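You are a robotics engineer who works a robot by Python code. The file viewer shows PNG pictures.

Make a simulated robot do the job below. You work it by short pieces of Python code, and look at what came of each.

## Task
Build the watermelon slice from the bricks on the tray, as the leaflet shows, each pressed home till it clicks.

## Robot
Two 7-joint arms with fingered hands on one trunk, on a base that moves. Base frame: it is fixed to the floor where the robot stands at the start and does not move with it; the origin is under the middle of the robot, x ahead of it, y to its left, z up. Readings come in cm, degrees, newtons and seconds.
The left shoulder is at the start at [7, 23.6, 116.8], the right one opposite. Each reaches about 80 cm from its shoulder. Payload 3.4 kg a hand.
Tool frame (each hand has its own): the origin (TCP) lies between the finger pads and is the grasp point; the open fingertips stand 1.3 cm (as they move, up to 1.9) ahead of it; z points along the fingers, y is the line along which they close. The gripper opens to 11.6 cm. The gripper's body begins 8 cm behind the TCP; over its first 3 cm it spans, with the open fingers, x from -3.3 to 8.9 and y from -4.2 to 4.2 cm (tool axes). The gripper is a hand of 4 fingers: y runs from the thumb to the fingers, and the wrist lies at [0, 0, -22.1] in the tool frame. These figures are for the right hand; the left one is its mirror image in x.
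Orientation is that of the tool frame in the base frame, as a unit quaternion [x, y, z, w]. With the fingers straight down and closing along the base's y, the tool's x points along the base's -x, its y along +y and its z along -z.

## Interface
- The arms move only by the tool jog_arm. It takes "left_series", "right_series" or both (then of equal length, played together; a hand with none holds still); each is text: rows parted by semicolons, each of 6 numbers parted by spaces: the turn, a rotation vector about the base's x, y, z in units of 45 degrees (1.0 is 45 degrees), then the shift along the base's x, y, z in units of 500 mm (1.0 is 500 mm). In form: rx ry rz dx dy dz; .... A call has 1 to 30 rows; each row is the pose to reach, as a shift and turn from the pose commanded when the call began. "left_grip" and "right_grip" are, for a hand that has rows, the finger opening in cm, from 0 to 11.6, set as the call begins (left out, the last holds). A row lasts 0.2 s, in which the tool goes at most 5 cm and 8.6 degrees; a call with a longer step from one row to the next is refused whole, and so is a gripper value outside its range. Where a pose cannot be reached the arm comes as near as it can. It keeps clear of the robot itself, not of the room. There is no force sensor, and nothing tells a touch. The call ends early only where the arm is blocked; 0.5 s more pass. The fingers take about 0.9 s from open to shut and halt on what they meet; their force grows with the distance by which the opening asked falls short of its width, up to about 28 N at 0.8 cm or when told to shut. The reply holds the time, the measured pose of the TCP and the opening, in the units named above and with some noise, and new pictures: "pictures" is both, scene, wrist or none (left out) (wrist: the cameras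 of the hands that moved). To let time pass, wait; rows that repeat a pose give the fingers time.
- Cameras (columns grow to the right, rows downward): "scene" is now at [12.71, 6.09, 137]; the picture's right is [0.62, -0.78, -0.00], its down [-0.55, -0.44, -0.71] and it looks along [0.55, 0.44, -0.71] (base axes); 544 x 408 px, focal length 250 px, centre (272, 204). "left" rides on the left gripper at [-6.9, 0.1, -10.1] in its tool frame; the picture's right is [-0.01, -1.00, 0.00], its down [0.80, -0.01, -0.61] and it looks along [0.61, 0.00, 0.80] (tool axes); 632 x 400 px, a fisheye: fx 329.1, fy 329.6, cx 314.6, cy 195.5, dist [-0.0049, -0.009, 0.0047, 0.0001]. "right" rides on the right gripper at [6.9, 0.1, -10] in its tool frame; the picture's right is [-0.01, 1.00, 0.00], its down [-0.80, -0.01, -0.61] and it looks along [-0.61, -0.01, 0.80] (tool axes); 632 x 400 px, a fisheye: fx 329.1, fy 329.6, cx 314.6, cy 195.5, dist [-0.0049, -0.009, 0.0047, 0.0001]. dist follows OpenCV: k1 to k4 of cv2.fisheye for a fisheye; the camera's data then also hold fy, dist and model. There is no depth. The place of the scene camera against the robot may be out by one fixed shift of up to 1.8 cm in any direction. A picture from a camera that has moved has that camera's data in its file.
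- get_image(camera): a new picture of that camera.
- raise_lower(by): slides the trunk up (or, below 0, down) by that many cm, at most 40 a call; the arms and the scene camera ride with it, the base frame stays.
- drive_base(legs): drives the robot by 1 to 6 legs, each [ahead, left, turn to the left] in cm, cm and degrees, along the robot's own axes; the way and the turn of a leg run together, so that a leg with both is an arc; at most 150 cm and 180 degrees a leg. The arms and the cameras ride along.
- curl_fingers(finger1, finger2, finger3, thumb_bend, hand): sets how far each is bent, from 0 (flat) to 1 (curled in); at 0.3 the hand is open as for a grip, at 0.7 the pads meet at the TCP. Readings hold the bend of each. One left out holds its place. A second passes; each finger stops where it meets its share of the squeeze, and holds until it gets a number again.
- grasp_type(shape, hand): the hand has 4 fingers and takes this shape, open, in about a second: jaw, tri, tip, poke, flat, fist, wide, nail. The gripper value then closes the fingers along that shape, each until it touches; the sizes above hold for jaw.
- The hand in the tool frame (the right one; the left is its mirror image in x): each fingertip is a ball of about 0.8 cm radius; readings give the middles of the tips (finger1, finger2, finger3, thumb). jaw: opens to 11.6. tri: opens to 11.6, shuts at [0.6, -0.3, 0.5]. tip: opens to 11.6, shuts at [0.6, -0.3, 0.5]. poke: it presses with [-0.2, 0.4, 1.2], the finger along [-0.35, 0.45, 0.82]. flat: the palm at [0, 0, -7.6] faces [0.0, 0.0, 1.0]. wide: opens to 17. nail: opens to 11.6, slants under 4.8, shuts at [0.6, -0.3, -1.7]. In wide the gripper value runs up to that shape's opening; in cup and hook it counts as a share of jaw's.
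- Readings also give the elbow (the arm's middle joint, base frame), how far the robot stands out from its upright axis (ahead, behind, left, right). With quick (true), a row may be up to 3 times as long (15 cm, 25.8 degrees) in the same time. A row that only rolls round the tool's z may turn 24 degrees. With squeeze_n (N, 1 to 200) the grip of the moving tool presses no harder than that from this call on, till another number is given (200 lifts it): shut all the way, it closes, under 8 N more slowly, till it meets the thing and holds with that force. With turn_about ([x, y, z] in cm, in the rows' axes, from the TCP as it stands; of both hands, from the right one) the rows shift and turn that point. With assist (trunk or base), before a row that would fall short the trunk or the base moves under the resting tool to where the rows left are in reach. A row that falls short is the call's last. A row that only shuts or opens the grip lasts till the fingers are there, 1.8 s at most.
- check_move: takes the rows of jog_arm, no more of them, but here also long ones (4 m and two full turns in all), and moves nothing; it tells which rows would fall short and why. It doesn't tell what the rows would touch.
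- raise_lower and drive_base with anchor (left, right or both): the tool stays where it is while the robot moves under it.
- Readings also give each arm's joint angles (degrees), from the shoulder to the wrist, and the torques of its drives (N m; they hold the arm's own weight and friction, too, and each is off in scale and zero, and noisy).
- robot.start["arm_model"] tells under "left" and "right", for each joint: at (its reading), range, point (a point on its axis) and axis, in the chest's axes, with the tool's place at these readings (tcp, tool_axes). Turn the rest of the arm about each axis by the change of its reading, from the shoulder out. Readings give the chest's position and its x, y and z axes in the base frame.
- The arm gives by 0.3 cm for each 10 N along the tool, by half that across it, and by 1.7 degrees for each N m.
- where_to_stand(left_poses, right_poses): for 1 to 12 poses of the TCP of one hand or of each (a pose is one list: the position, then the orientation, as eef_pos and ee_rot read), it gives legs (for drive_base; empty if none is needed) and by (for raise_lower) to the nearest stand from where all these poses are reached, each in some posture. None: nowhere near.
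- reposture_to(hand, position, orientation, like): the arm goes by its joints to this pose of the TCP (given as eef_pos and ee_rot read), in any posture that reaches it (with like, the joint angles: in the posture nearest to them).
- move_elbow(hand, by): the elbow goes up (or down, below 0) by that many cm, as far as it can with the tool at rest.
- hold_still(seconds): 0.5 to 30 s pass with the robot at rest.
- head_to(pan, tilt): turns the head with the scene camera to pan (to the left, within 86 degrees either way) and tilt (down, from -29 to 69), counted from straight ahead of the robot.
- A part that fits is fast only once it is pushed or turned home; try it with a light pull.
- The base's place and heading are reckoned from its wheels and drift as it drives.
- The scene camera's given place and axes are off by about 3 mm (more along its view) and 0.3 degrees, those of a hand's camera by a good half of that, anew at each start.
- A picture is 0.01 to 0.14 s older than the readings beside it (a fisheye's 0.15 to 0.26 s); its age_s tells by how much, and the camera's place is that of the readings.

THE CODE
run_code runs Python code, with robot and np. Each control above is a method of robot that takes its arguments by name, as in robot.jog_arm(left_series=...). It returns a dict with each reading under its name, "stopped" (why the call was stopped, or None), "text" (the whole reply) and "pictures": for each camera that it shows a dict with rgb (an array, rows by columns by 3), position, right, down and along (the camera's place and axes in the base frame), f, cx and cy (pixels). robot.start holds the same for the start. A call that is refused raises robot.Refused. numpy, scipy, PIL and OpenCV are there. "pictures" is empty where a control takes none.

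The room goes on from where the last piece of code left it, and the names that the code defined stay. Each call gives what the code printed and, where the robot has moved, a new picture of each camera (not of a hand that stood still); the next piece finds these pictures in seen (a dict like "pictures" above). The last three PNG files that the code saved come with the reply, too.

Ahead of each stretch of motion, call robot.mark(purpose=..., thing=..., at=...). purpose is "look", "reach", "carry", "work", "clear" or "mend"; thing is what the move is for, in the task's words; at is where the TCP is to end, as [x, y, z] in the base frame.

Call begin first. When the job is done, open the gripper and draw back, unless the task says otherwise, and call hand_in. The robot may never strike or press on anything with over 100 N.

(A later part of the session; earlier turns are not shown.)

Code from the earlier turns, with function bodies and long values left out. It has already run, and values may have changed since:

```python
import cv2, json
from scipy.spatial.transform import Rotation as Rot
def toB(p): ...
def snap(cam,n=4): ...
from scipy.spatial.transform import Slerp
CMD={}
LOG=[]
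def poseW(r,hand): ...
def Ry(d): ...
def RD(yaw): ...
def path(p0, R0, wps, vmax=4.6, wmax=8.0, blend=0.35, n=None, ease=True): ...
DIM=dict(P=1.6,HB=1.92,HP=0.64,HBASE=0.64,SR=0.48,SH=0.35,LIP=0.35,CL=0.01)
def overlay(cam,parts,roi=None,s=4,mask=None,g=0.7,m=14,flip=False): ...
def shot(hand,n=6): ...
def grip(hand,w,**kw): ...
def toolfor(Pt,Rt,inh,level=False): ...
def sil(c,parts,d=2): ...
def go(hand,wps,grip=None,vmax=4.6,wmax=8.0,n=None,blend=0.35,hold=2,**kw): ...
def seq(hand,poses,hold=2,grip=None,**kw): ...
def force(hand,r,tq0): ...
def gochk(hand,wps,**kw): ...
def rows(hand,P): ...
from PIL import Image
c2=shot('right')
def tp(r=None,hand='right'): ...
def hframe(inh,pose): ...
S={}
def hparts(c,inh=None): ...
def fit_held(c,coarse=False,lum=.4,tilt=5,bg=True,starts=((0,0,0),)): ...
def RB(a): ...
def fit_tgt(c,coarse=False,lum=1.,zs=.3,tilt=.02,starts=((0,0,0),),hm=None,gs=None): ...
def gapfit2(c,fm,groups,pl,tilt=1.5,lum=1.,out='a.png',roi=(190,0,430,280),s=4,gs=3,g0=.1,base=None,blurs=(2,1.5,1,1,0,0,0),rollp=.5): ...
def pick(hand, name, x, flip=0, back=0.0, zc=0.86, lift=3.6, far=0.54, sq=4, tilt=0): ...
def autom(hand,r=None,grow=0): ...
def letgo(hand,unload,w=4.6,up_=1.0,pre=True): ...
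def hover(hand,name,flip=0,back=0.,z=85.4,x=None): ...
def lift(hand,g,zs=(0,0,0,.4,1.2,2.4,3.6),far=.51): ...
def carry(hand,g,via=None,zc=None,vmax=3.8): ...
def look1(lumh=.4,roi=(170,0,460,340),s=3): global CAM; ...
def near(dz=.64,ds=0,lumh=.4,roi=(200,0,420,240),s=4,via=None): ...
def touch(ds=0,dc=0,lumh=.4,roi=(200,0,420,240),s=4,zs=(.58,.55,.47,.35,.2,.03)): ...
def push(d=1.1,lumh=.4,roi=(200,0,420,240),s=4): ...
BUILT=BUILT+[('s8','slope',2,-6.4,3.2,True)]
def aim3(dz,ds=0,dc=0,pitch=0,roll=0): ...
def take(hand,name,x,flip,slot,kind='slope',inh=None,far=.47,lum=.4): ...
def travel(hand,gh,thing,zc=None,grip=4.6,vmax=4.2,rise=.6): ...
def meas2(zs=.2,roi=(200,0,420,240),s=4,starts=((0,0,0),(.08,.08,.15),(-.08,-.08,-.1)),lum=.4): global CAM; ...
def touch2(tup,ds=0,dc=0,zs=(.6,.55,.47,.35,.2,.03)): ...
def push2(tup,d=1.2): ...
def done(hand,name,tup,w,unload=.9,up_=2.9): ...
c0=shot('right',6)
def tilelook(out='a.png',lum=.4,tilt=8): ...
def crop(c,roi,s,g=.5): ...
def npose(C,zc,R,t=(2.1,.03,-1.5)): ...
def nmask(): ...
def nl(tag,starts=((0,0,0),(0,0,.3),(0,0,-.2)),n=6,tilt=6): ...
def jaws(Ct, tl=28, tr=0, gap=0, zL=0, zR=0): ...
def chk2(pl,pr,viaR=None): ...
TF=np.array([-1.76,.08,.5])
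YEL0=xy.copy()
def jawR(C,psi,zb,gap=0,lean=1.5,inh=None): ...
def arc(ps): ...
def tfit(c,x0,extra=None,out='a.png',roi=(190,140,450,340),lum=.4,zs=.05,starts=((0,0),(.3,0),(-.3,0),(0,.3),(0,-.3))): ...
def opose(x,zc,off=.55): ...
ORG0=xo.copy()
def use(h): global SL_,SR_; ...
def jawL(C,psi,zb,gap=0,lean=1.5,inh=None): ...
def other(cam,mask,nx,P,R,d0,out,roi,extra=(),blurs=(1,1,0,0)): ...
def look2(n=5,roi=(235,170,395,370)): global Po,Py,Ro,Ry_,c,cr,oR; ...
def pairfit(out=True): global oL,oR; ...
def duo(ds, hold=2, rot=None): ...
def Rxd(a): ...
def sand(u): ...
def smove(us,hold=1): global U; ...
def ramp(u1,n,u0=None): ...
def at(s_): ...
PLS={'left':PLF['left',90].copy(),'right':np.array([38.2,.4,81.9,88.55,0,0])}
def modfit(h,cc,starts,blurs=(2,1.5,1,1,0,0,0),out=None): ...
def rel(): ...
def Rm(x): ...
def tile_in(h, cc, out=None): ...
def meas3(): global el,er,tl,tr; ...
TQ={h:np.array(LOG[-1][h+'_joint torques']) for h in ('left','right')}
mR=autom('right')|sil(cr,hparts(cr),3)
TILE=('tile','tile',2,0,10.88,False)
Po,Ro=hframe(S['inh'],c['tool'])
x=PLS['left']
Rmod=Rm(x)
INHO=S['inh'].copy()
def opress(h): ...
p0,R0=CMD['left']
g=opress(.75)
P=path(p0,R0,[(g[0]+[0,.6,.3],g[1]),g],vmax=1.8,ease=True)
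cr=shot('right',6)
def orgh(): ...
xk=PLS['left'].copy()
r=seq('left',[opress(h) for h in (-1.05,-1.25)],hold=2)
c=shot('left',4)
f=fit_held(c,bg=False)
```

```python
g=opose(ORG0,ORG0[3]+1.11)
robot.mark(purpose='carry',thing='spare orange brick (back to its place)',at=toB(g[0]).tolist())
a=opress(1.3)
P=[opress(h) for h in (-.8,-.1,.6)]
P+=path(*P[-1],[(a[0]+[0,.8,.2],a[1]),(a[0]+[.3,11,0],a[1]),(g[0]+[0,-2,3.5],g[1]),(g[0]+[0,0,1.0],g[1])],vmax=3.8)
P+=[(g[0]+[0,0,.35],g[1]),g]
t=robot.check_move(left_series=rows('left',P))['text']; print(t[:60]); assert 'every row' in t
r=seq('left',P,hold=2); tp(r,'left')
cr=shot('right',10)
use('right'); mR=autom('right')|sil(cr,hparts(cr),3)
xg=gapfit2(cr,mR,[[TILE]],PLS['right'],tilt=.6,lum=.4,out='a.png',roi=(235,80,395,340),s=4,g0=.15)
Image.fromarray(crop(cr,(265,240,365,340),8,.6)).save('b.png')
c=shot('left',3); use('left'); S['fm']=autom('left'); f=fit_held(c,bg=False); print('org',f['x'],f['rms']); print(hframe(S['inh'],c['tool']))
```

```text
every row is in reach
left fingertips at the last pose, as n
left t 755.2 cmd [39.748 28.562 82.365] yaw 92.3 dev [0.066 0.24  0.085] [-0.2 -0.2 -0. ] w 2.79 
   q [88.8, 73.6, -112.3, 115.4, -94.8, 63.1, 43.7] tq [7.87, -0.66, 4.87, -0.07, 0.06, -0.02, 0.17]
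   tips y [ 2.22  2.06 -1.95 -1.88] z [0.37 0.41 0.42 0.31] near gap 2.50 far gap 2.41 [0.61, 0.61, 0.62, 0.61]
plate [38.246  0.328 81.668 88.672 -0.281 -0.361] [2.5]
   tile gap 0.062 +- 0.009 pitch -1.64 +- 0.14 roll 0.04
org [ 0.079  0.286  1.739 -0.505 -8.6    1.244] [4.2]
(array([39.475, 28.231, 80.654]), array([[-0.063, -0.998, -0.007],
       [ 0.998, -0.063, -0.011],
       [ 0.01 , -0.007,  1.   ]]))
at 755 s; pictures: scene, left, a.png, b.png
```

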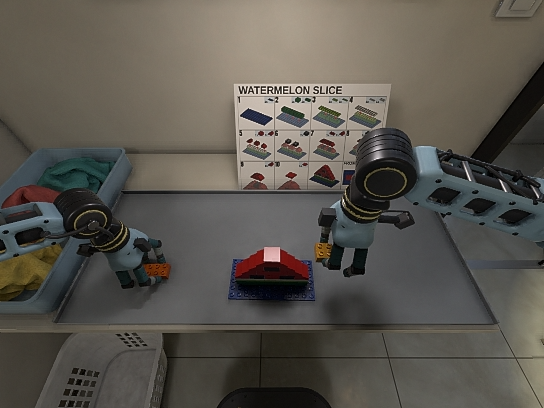

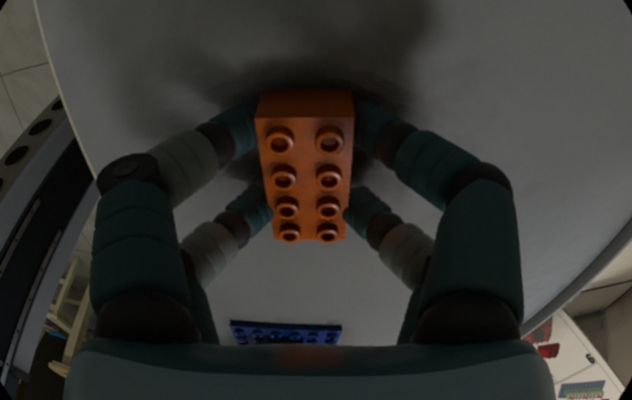

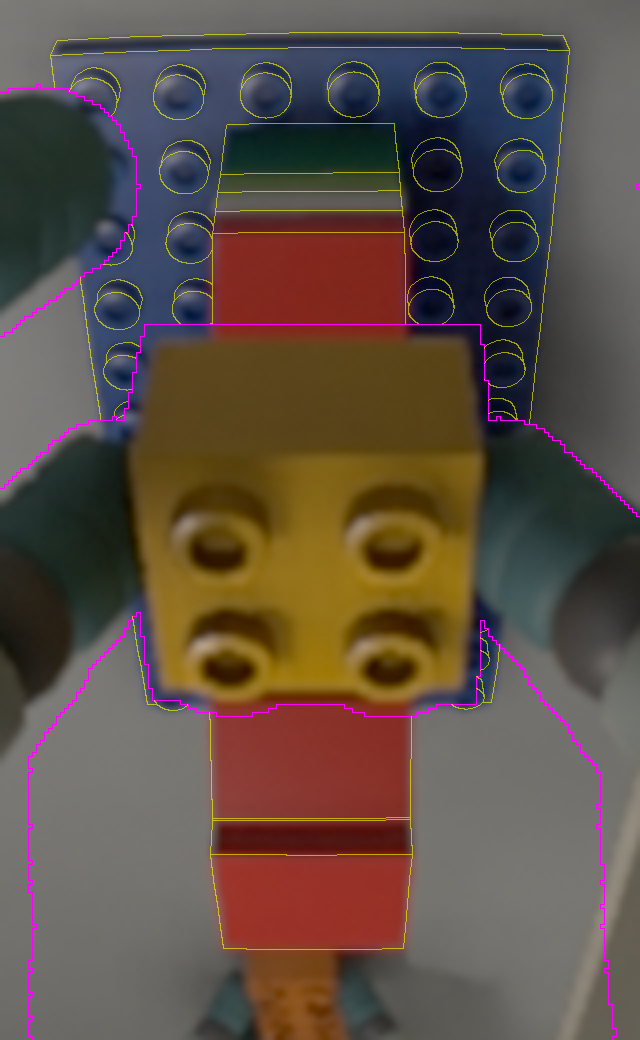

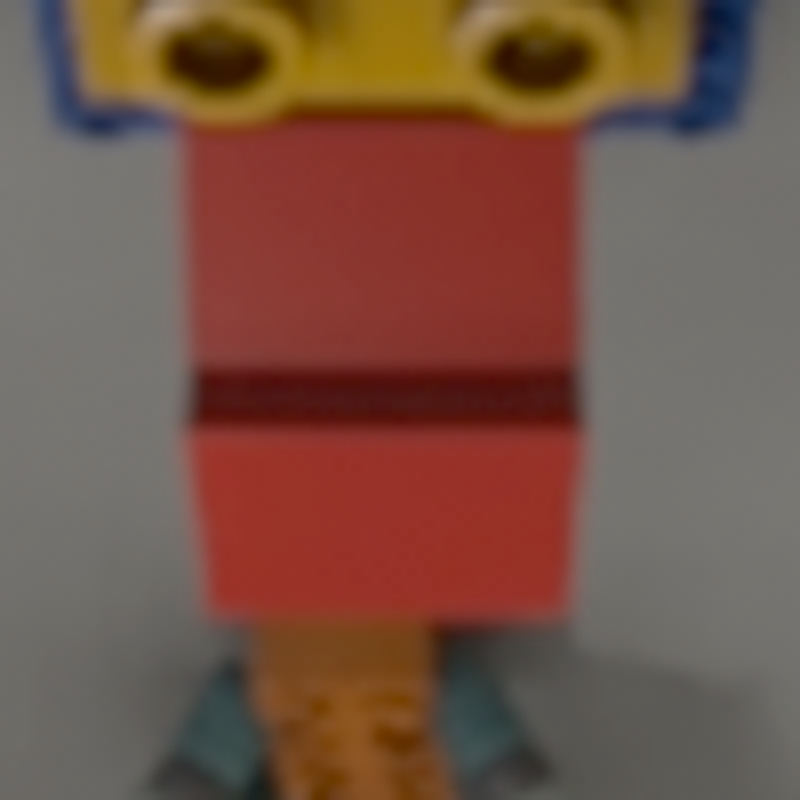

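```python
p0,R0=CMD['left']
robot.mark(purpose='clear',thing='spare orange brick',at=toB(p0+[0,1,12]).tolist())
r=grip('left',4.8); tp(r,'left')
T=np.array(r['left_fingertips']); assert min(T[0,1],T[1,1],-T[2,1],-T[3,1])>2.7
r=go('left',[(p0+[0,.3,4],R0),(p0+[-.5,2,15],R0)],vmax=3.5,hold=1)
cr=shot('right',12)
use('right'); mR=autom('right')|sil(cr,hparts(cr),3)
xg=gapfit2(cr,mR,[[TILE]],PLS['right'],tilt=.6,lum=.4,out='a.png',roi=(235,80,395,340),s=4,g0=.15)
Image.fromarray(crop(cr,(265,240,365,340),8,.6)).save('b.png')
```

```text
left t 756.9 cmd [39.748 28.562 82.365] yaw 92.3 dev [0.037 0.249 0.095] [ 0.  -0.2 -0. ] w 5.01 
   q [88.8, 73.6, -112.3, 115.5, -94.9, 63.2, 43.7] tq [7.98, -0.51, 4.86, -0.03, -0.01, -0.21, 0.17]
   tips y [ 3.65  3.12 -3.21 -3.29] z [0.57 0.49 0.37 0.55] near gap 5.34 far gap 4.73 [0.5, 0.53, 0.54, 0.53]
left t 759.2 cmd [39.248 30.562 97.365] yaw 92.3 dev [ 0.076  0.111 -0.005] [-0.4  0.1  0. ] w 4.82 
   q [101.3, 82.1, -97.8, 120.8, -80.8, 86.8, 40.8] tq [8.17, -2.47, 6.06, -0.78, 0.2, -0.08, 0.18]
plate [38.263  0.308 81.668 88.591 -0.401 -0.413] [2.3]
   tile gap 0.057 +- 0.009 pitch -1.64 +- 0.13 roll -0.13
at 759 s; pictures: scene, left, a.png, b.png
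```

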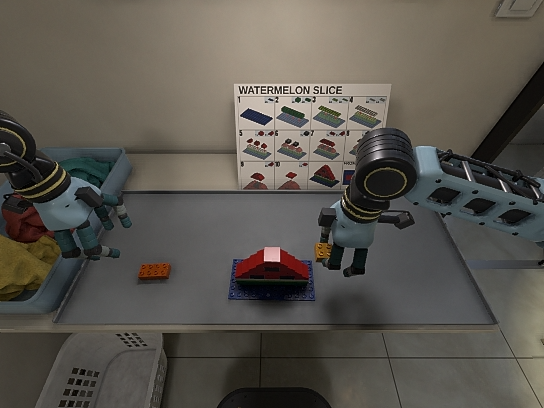

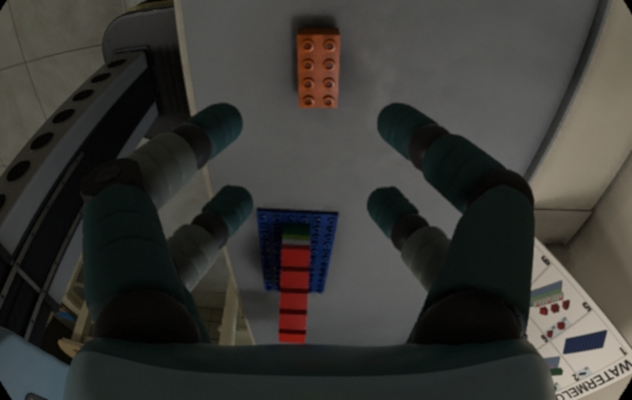

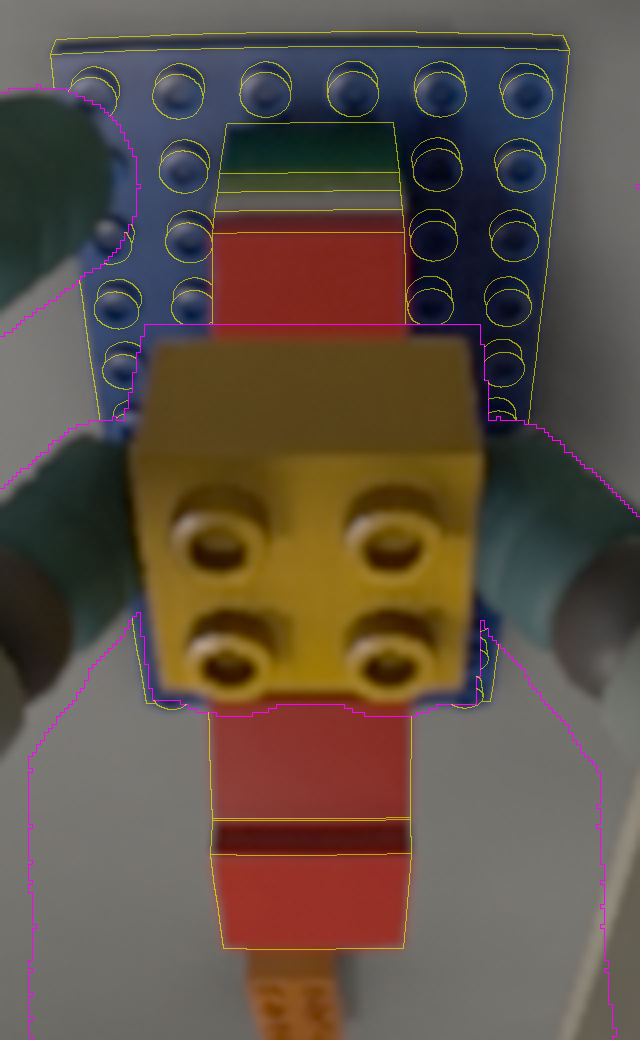

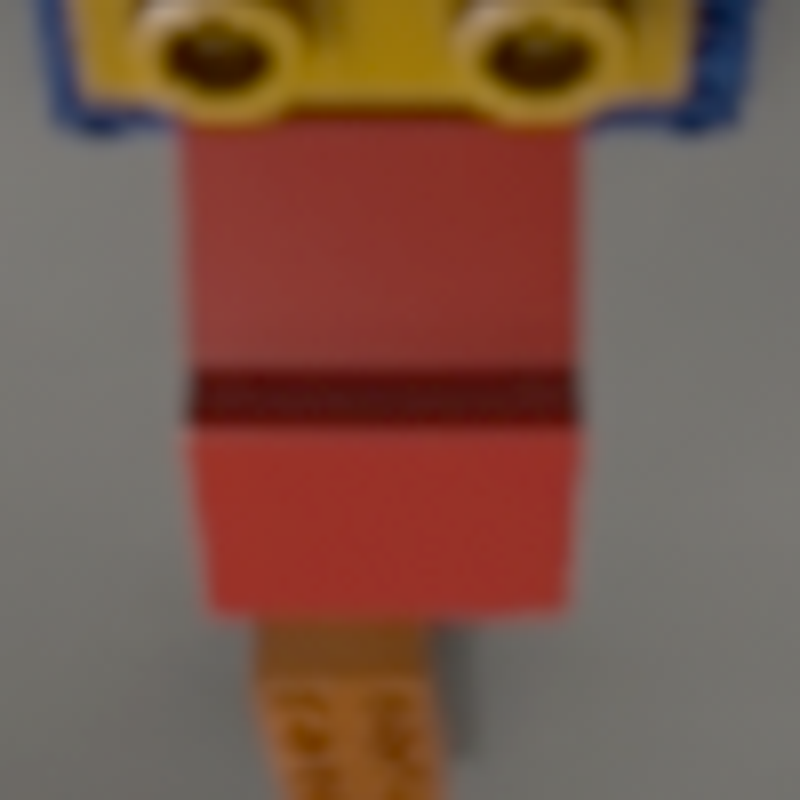

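```python
c=shot('left',16)
mL=autom('left'); mL[338:]=0; mL[346:]=1
xgl=gapfit2(c,mL,[[TILE]],np.array([38.0,.9,81.43,88.5,0,0]),tilt=.8,lum=.4,out='a.png',roi=(245,200,345,350),s=7,g0=.1,blurs=(3,2,1.5,1,1,0,0,0))
Image.fromarray(crop(c,(255,260,335,350),10,.6)).save('b.png')
pr_=c['f32'][:,286:302,0].mean(1); print([(v,round(float(pr_[v]),1)) for v in range(284,346)])
pr2=cr['f32'][:,296:330,0].mean(1); print([(v,round(float(pr2[v]),1)) for v in range(280,324)])
```

```text
plate [37.991  0.907 81.253 88.595  0.778 -0.027] [2.0]
   tile gap 0.004 +- 0.022 pitch -0.27 +- 0.52 roll -0.19
[(284, 97.7), (285, 96.7), (286, 94.1), (287, 85.6), (288, 64.7), (289, 45.0), (290, 39.0), (291, 41.9), (292, 53.8), (293, 76.4), (294, 97.4), (295, 104.9), (296, 106.1), (297, 105.9), (298, 105.8), (299, 105.8), (300, 105.7), (301, 105.6), (302, 105.3), (303, 104.7), (304, 103.8), (305, 103.0), (306, 102.1), (307, 99.0), (308, 88.8), (309, 69.3), (310, 48.9), (311, 41.0), (312, 42.8), (313, 53.6), (314, 77.7), (315, 101.1), (316, 109.7), (317, 110.6), (318, 110.1), (319, 109.7), (320, 109.7), (321, 109.5), (322, 109.4), (323, 109.0), (324, 108.3), (325, 107.3), (326, 106.5), (327, 104.2), (328, 96.5), (329, 79.3), (330, 54.7), (331, 42.5), (332, 46.8), (333, 64.2), (334, 91.6), (335, 115.4), (336, 123.9), (337, 125.0), (338, 124.9), (339, 124.0), (340, 121.5), (341, 116.7), (342, 108.0), (343, 87.1), (344, 57.3), (345, 35.6)]
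[(280, 89.3), (281, 88.0), (282, 87.1), (283, 85.9), (284, 81.7), (285, 70.4), (286, 53.5), (287, 41.0), (288, 36.2), (289, 35.5), (290, 36.3), (291, 38.7), (292, 47.3), (293, 67.5), (294, 90.2), (295, 103.0), (296, 107.5), (297, 108.8), (298, 109.0), (299, 108.8), (300, 108.8), (301, 108.7), (302, 108.7), (303, 108.8), (304, 108.8), (305, 108.8), (306, 108.8), (307, 108.7), (308, 108.6), (309, 108.6), (310, 108.7), (311, 108.7), (312, 108.8), (313, 108.8), (314, 107.8), (315, 104.1), (316, 95.8), (317, 82.3), (318, 68.5), (319, 60.7), (320, 58.3), (321, 57.9), (322, 58.4), (323, 59.9)]
at 759 s; pictures: a.png, b.png
```

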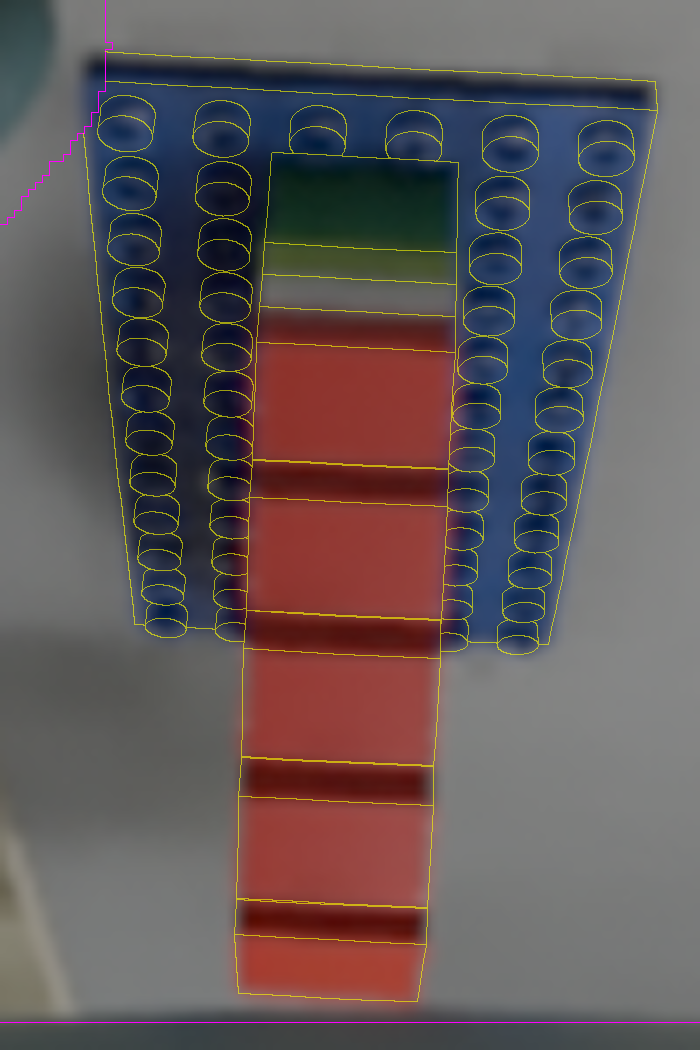

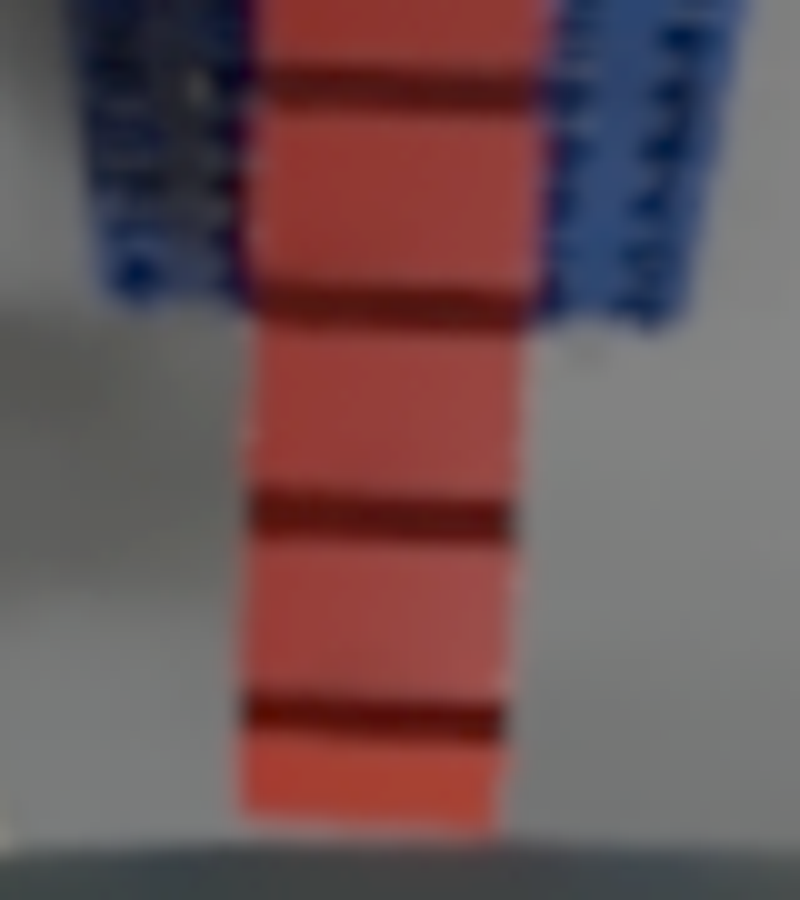

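```python
BUILT.append(TILE) if TILE not in BUILT else None
use('right'); S['inh']=np.array([-1.717,-.065,1.377,.47,3.1,.05]); S['fm']=autom('right')
f=fit_held(cr,bg=True if False else False,starts=((0,0,0),(0,0,.05),(-.05,0,0))); print(f['x'],f['rms'])
gp=npose(YEL0,81.98,RD(2.47)@Ry(1.5),TF); print('pick pose',gp[0])
R1=RD(2.47); p1=np.r_[YEL0[:2],YEL0[3]+.1]-R1@S['inh'][:3]; print(p1,hframe(S['inh'],(p1,R1)))
p0,R0=CMD['right']
Rmid=Slerp([0,1],Rot.from_matrix(np.array([R0,R1])))
wps=[(p0+[-.3,-6,.3],Rmid(.1).as_matrix()),(p1+[.3,3,5.5],Rmid(.9).as_matrix()),(p1+[0,0,1.2],R1)]
P=path(p0,R0,wps,vmax=4.0); P+=[(p1+[0,0,.45],R1),(p1,R1)]
t=robot.check_move(right_series=rows('right',P))['text']; print(len(P),t[:300]); assert 'every row' in t
robot.mark(purpose='carry',thing='spare yellow brick (back to its place)',at=toB(p1).tolist())
r=seq('right',P,hold=2); tp(r,'right')
cr=shot('right',4); S['fm']=autom('right'); f=fit_held(cr,bg=False); print(f['x'],f['rms'],hframe(S['inh'],cr['tool']))
```

```text
[-1.732 -0.049  1.348  1.007  1.265  0.465] [6.5]
pick pose [ 30.804 -38.202  82.526]
[ 30.813 -38.073  82.506] (array([ 32.545, -38.047,  81.158]), array([[ 0.998, -0.051,  0.023],
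       [ 0.051,  0.999, -0.017],
       [-0.022,  0.018,  1.   ]]))
15 every row is in reach
right fingertips at the last pose, as now bent (base frame): [[53.6, 8.5, 81.9], [57.8, 8.1, 82.0], [59.1, 4.2, 81.9], [55.6, 2.7, 81.9]]
right t 762.7 cmd [ 30.813 -38.073  82.506] yaw 2.5 dev [-0.014  0.132 -0.056] [-0.1  0.1 -0. ] w 4.78 
   q [50.9, 97.7, -79.3, 128.1, 75.5, -65.0, -58.3] tq [3.33, 4.53, 4.42, 0.8, -0.11, 0.2, 0.0]
   tips y [ 3.69  1.9  -2.18 -2.52] z [0.51 0.38 0.37 0.56] near gap 4.61 far gap 2.48 [0.5, 0.63, 0.61, 0.59]
[-1.808 -0.067  1.424  0.336  1.051  0.117] [2.2] (array([ 32.622, -38.062,  81.081]), array([[ 0.999, -0.045,  0.019],
       [ 0.045,  0.999, -0.005],
       [-0.018,  0.006,  1.   ]]))
at 763 s; pictures: scene, right
```

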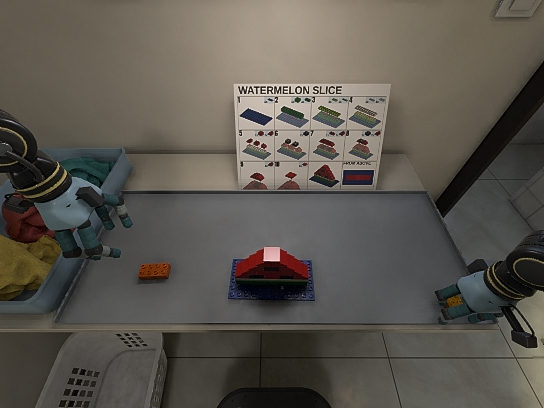

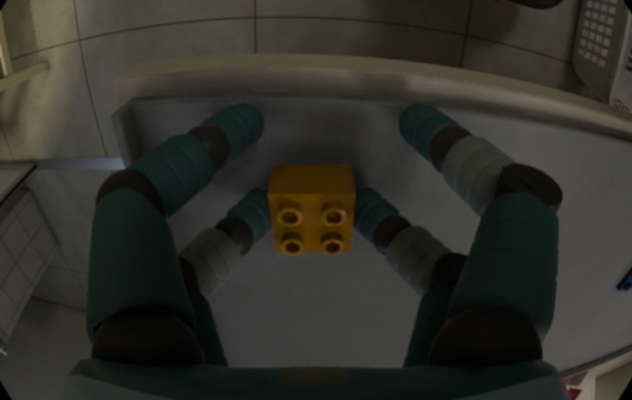

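```python
p0,R0=CMD['right']
robot.mark(purpose='clear',thing='spare yellow brick',at=toB(p0+[1,2,15]).tolist())
r=grip('right',5.6); tp(r,'right')
T=np.array(r['right_fingertips']); assert min(T[0,1],T[1,1],-T[2,1],-T[3,1])>2.7
r=gochk('right',[(p0+[0,0,4],R0),(p0+[1,2,15],R0)],vmax=3.5,hold=1)
S['held']=[]
cs=snap('scene',12)
Image.fromarray(crop(cs,(215,225,330,315),9,.8)).save('a.png')
Image.fromarray(crop(cs,(230,80,400,195),7,.9)).save('b.png')
Image.fromarray(cs['rgb']).resize((1088,816),Image.BICUBIC).save('c.png')
```

```text
right t 764.0 cmd [ 30.813 -38.073  82.506] yaw 2.5 dev [ 0.008  0.136 -0.086] [-0.1  0.1 -0. ] w 5.74 
   q [50.8, 97.6, -79.3, 128.1, 75.5, -65.0, -58.3] tq [3.99, 4.66, 4.4, 0.93, 0.01, 0.11, -0.01]
   tips y [ 3.76  3.6  -3.59 -3.62] z [0.52 0.52 0.57 0.5 ] near gap 5.78 far gap 5.59 [0.5, 0.5, 0.5, 0.51]
right t 765.8 cmd [ 31.813 -36.073  97.506] yaw 2.5 dev [-0.099  0.091 -0.166] [-0.1  0.1 -0. ] w 5.69 
   q [66.1, 101.1, -62.2, 134.4, 96.1, -89.9, -58.1] tq [4.26, 2.82, 5.06, -0.32, 0.1, 0.05, -0.05]
at 766 s; pictures: scene, right, a.png, b.png, c.png
```

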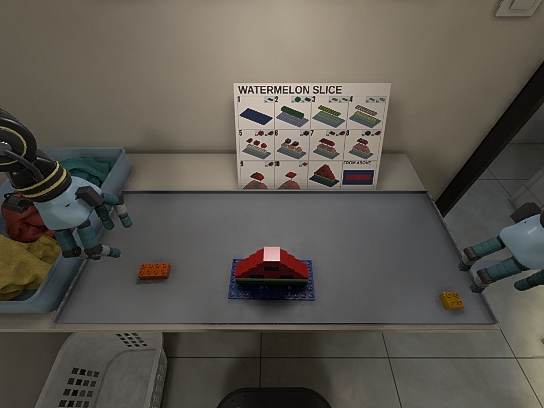

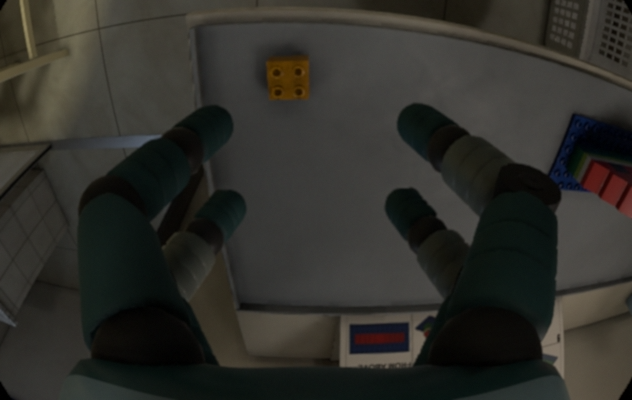

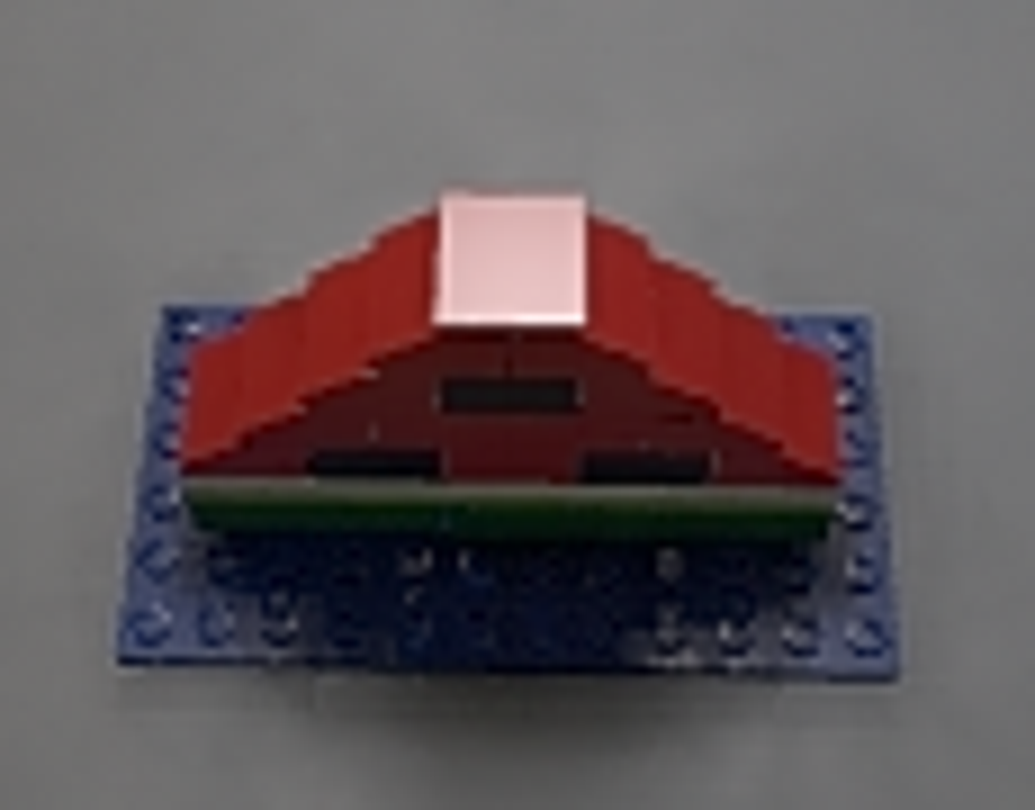

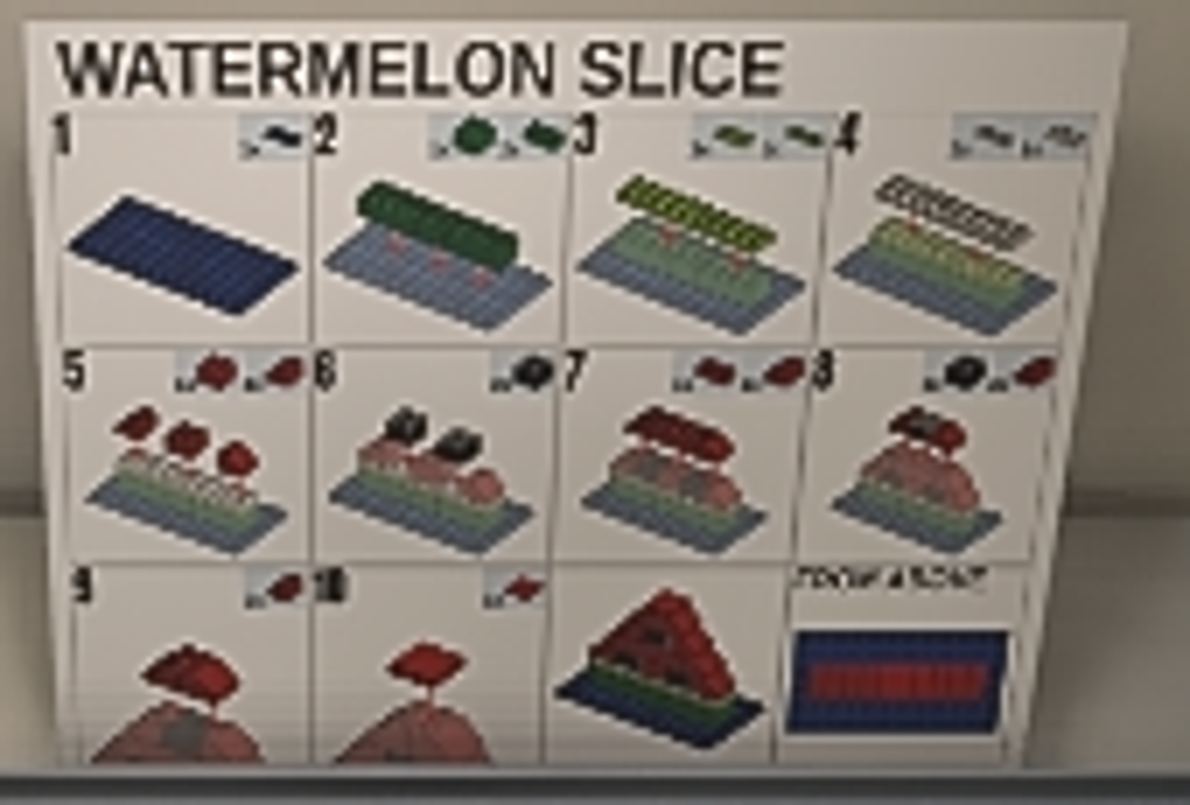

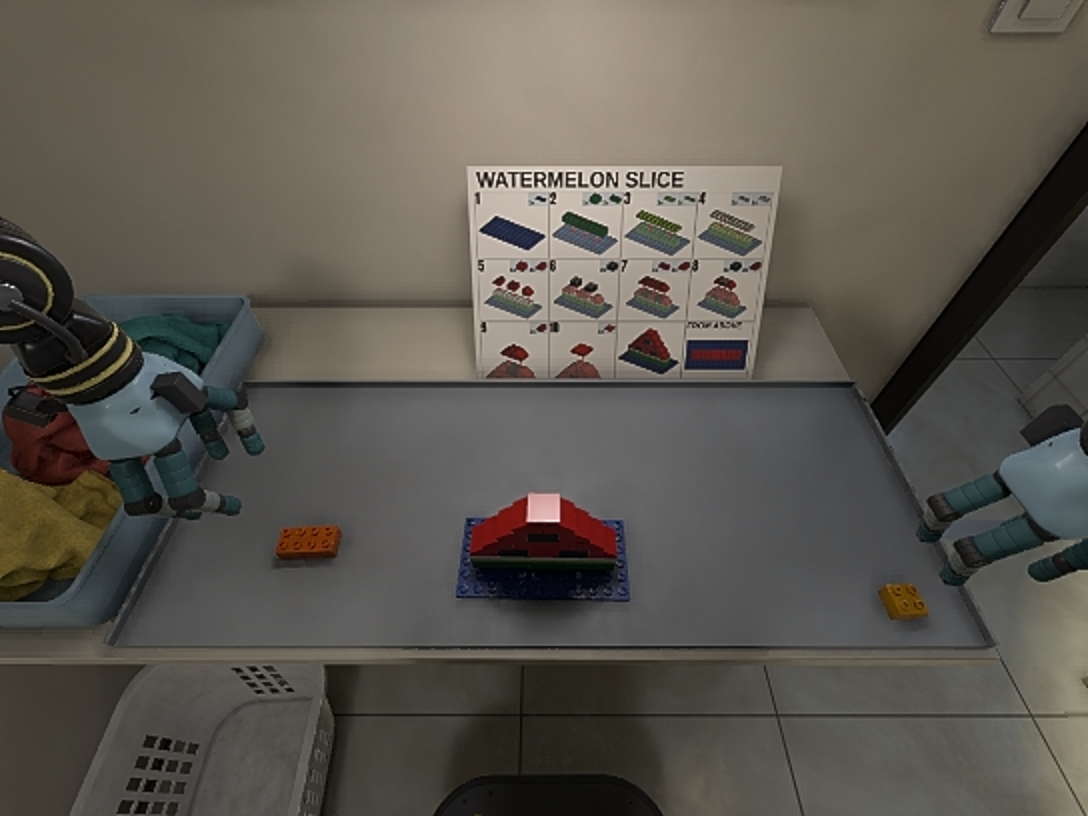

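```python
cr=shot('right',16); c=shot('left',16)
Image.fromarray(crop(cr,(540,100,632,230),8,.55)).save('b.png')
def layers(cc,m,names,pl,out,roi,s):
    grp=[[b for b in BUILT if b[0]==n] for n in names]; base=[b for b in BUILT if b[0] not in names]
    return gapfit2(cc,m,grp,pl,tilt=.8,lum=.4,out=out,roi=roi,s=s,g0=.03,base=base,blurs=(3,2,1.5,1,1,0,0,0))
mL=autom('left'); mL[338:]=0; mL[346:]=1
x1=layers(c,mL,['s2','s1','s4','s5','tile'],xgl[:6],'c.png',(245,200,345,350),6)
mR=autom('right'); mR[:,628:]=1
x2=layers(cr,mR,['s8','s3','s6'],np.array([38.3,1.0,81.75,88.55,0,0]),'a.png',(540,100,632,230),8)
```

```text
plate [37.998  0.835 81.115 88.668  0.524 -0.065] [2.2]
   s2 gap 0.075 +- 0.036 pitch 1.50 +- 0.60 roll 0.23
   s1 gap 0.093 +- 0.041 pitch 1.57 +- 0.70 roll 0.20
   s4 gap 0.151 +- 0.037 pitch 2.13 +- 0.85 roll 0.01
   s5 gap 0.056 +- 0.024 pitch -1.39 +- 0.57 roll -0.05
   tile gap 0.093 +- 0.013 pitch -0.17 +- 0.18 roll -0.26
plate [38.015  0.963 81.595 88.735 -0.191  0.386] [2.1]
   s8 gap 0.095 +- 0.023 pitch -1.10 +- 0.36 roll -0.35
   s3 gap 0.049 +- 0.029 pitch 0.97 +- 0.54 roll -0.19
   s6 gap 0.128 +- 0.028 pitch -1.22 +- 0.62 roll -0.14
at 766 s; pictures: b.png, c.png, a.png
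```

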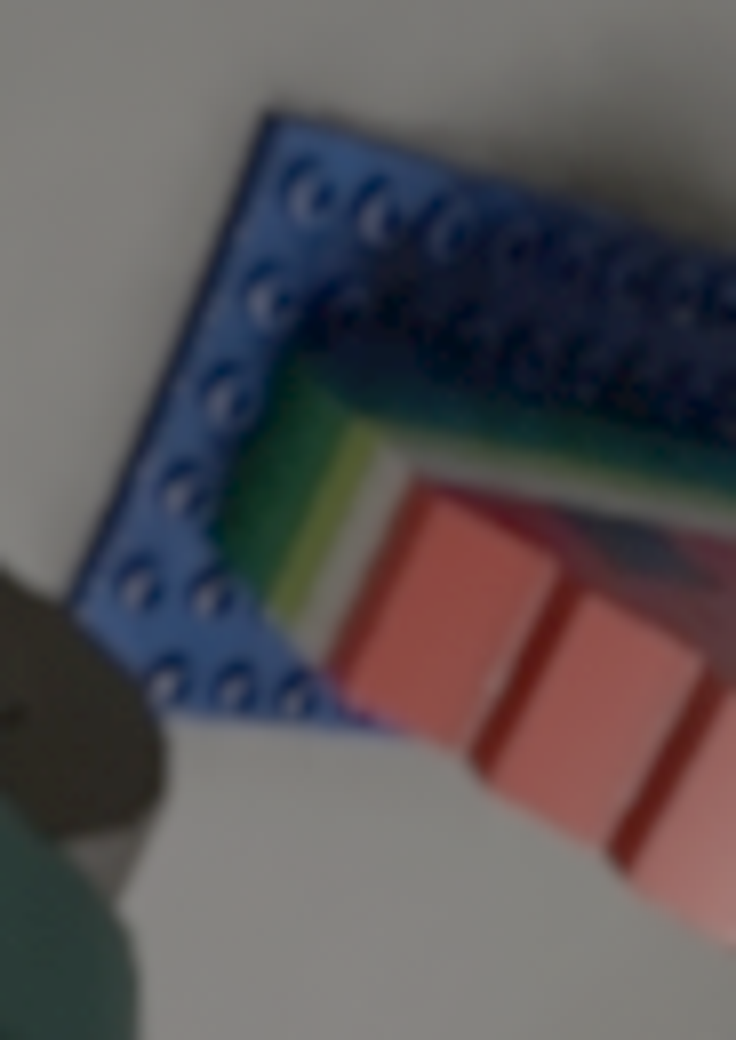

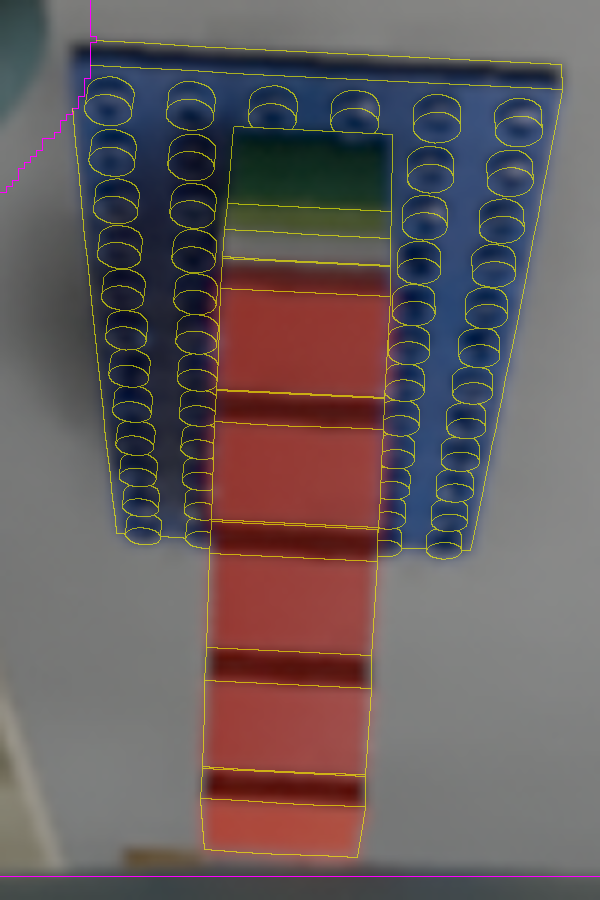

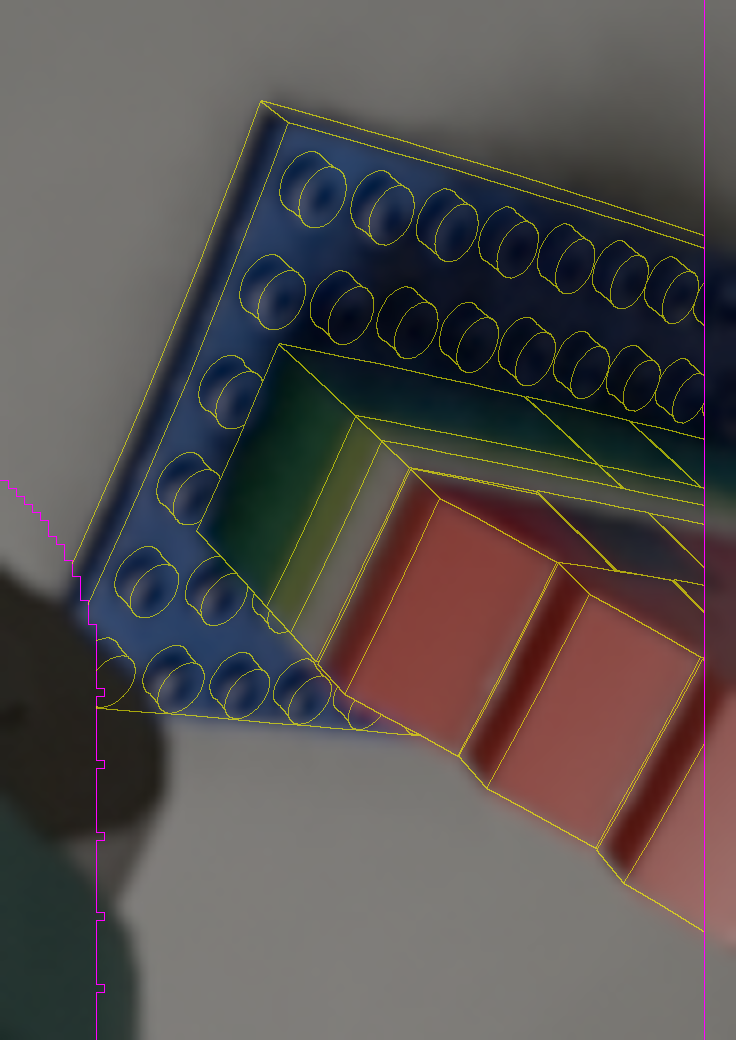

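```python
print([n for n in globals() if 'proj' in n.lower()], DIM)
from scipy.ndimage import map_coordinates
def proj_(cc,P):
    P=np.atleast_2d(P); d=P-cc['position']; X=np.c_[d@cc['right'],d@cc['down'],d@cc['along']]
    K=np.array([[329.1,0,314.6],[0,329.6,195.5],[0,0,1]]); D=np.array([-0.0049,-0.009,0.0047,0.0001])
    return cv2.fisheye.projectPoints(X[None].astype(float),np.zeros(3),np.zeros(3),K,D)[0][0]
def bands(cc,x,sg,levels,cs_=np.linspace(-1.1,1.1,23)):
    R=Rm(x); I=(cc['f32'][...,0]/255)**2.2
    for nm,s_,h in levels:
        hs=np.arange(-.9,1.6,.02); prof=[]
        for dh in hs:
            uv=proj_(cc,x[:3]+np.array([[sg*s_,k,h+dh] for k in cs_])@R.T); ok=(uv[:,0]<630)&(uv[:,1]<398)
            prof.append(map_coordinates(I,[uv[ok,1],uv[ok,0]],order=3,mode='nearest').mean() if ok.any() else np.nan)
        p=np.array(prof); i=np.nanargmin(np.where((hs>-.1)&(hs<.9),p,np.nan)); lo=p[i]; a=np.nanmean(p[(hs>hs[i]-1.0)&(hs<hs[i]-.8)]); b=np.nanmean(p[(hs>hs[i]+.8)&(hs<hs[i]+1.0)])
        j=i
        while p[j]<(a+lo)/2: j-=1
        e0=np.interp((a+lo)/2,[p[j+1],p[j]],[hs[j+1],hs[j]]); j=i
        while p[j]<(b+lo)/2: j+=1
        e1=np.interp((b+lo)/2,[p[j-1],p[j]],[hs[j-1],hs[j]]); print(nm,'band from %.3f to %.3f width %.3f'%(e0,e1,e1-e0),'levels %.3f %.3f %.3f'%(a,lo,b))
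print('left side'); bands(c,xgl[:6],1,[('s1',6.385,5.12),('s4',4.785,7.04),('s5',3.185,8.96),('tile',1.585,10.88)])
print('right side'); bands(cr,x2[:6],-1,[('s3',6.385,5.12),('s6',4.785,7.04)],cs_=np.linspace(-1.2,0.2,15))
bands(cr,x2[:6],-1,[('s3',6.385,5.12),('s6',4.785,7.04)],cs_=np.linspace(-.2,1.0,13))
```

```text
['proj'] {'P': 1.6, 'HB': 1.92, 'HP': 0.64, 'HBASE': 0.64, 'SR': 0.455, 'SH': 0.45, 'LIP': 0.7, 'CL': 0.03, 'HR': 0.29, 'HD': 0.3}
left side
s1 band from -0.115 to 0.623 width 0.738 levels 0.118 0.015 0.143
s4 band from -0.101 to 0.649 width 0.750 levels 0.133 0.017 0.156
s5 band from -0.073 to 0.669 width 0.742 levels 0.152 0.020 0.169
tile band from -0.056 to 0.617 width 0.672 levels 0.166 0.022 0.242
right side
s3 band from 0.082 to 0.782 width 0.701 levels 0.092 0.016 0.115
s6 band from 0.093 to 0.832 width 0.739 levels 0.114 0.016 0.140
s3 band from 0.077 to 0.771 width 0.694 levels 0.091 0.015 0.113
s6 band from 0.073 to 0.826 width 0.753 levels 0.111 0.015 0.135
at 766 s; pictures: none, as the robot has not moved
```

```python
cs=snap('scene',24)
im=cs['f32'][258:290,232:312]; im=np.clip((im/110)**.8*255,0,255).astype(np.uint8)
Image.fromarray(im).resize((80*16,32*16),Image.NEAREST).save('a.png')
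np.set_printoptions(linewidth=220)
print(cs['f32'][264:278,280:300,0].round(0).astype(int))
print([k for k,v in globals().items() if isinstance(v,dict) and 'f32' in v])
```

```text
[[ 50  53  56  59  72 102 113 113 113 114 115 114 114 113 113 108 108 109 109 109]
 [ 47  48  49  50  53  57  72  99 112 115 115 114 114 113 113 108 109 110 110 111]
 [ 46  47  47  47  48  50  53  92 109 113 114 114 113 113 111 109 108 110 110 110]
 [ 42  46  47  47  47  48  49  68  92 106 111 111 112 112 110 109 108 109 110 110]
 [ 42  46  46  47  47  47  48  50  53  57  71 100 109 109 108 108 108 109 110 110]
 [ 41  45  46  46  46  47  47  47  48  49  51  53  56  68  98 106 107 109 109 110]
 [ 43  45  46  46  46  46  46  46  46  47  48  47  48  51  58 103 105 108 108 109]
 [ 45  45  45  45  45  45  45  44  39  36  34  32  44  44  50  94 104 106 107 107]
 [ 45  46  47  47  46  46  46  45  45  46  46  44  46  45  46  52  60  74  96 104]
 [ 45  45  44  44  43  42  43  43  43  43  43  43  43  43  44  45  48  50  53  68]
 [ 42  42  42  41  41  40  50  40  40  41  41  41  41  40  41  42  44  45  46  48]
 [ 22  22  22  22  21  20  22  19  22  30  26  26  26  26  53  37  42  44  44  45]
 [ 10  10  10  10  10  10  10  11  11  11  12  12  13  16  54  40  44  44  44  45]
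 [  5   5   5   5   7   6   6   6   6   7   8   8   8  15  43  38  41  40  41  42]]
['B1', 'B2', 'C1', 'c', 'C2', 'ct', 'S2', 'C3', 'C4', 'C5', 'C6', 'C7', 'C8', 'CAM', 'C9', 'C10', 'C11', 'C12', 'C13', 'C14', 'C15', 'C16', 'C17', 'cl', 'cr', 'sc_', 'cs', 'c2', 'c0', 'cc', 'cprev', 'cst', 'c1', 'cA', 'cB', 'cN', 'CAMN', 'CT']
at 766 s; pictures: a.png
```

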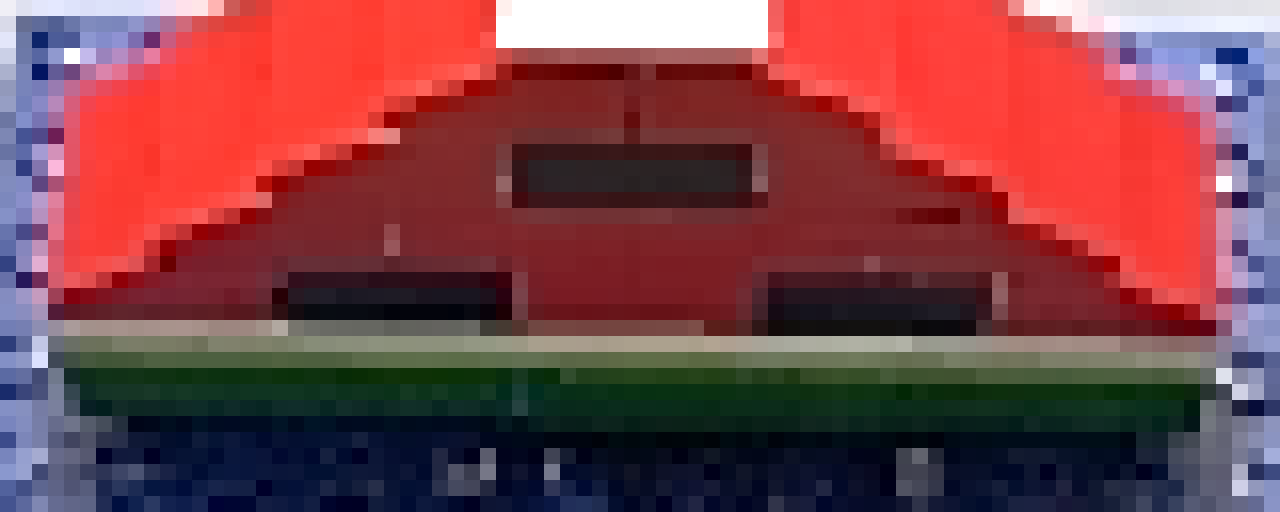

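```python
for k in ['ct','cl','c2','c0','cc','cprev','cst','c1','cA','cB','cN','CAMN','CT','CAM','sc_']:
    v=globals()[k]; print(k,np.round(v['position'],1),v['rgb'].shape,str(v['rs'][0].get('taken'))[:60] if 'rs' in v else '')
# earlier fingertip presses: readings with a small opening and a large upward deviation in torque
prev=None
for l in LOG:
    for h in ('left','right'):
        if h+'_gripper_width' in l and l[h+'_gripper_width']<1.6 and prev is not None and l['time_s']>480:
            F=force(h,l,np.array(prev[h+'_joint torques']))[1]
            if F>18: T=np.array(l[h+'_fingertips']); print(l['time_s'],h,'F %.0f'%F,poseW(l,h)[0],'tips y',T[:,1],'z',T[:,2])
    prev=l
```

```text
ct [ -6.9   0.1 -10.1] (400, 632, 3) 
cl [66.2 32.7 95.1] (400, 632, 3) 
c2 [ 48.7 -23.   92.4] (400, 632, 3) 
c0 [ 36.5 -20.8  92.5] (400, 632, 3) 
cc [60.  35.4 94.2] (400, 632, 3) 
cprev [60.  35.4 94.2] (400, 632, 3) 
cst [-11.1 -24.9 137. ] (408, 544, 3) 
c1 [ 36.5 -20.8  96.1] (400, 632, 3) 
cA [ 34.1 -41.1  93.8] (400, 632, 3) 
cB [ 34.1 -41.1  93.8] (400, 632, 3) 
cN [ 34.1 -41.1  93.8] (400, 632, 3) 
CAMN [ 34.1 -41.1  93.8] (400, 632, 3) 
CT [ 24.2 -38.4  93.1] (400, 632, 3) 
CAM [ 38.8   6.8 100.6] (400, 632, 3) 
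sc_ [ 14.3   0.2 136.1] (408, 544, 3) 
at 766 s; pictures: none, as the robot has not moved
```

```python
prev=None
for l in LOG:
    for h in ('left','right'):
        if h+'_gripper_width' in l and prev is not None and h+'_joint torques' in prev:
            F=force(h,l,np.array(prev[h+'_joint torques']))[1]
            if F>22 and l[h+'_gripper_width']<2.2: T=np.array(l[h+'_fingertips']); print(l['time_s'],h,'F %.0f'%F,poseW(l,h)[0],'tips y',T[:,1],'z',T[:,2])
    prev=l
Image.fromarray(np.vstack([crop(c2,(0,0,632,400),1,.6),crop(c0,(0,0,632,400),1,.6)])).save('a.png')
```

```text
65.1 left F 29 [37.976 -4.446 84.62 ] tips y [ 1.09  1.18 -1.1  -1.04] z [0.43 0.44 0.39 0.44]
103.7 left F 26 [38.591  2.367 84.7  ] tips y [ 0.52  0.35 -0.49 -0.49] z [0.11 0.19 0.24 0.13]
351.0 left F 28 [60.331 35.727 83.57 ] tips y [ 0.92  1.11 -1.12 -1.19] z [0.43 0.37 0.61 0.51]
374.8 left F 38 [38.019  2.341 87.84 ] tips y [ 1.04  0.53 -0.62 -1.05] z [0.36 0.32 0.3  0.31]
385.2 left F 42 [38.096  5.431 85.56 ] tips y [ 1.17  1.14 -0.94 -1.2 ] z [0.53 0.5  0.31 0.59]
390.8 left F 47 [38.013 -4.739 86.38 ] tips y [ 1.57  0.74 -0.84 -0.91] z [0.55 0.35 0.35 0.44]
395.5 left F 26 [37.734  2.365 87.88 ] tips y [ 0.45  0.49 -0.59 -0.58] z [ 0.15  0.16  0.2  -0.05]
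438.0 left F 41 [38.185  5.519 86.24 ] tips y [ 1.14  1.96 -2.04 -1.25] z [0.61 0.27 0.45 0.49]
at 766 s; pictures: a.png
```

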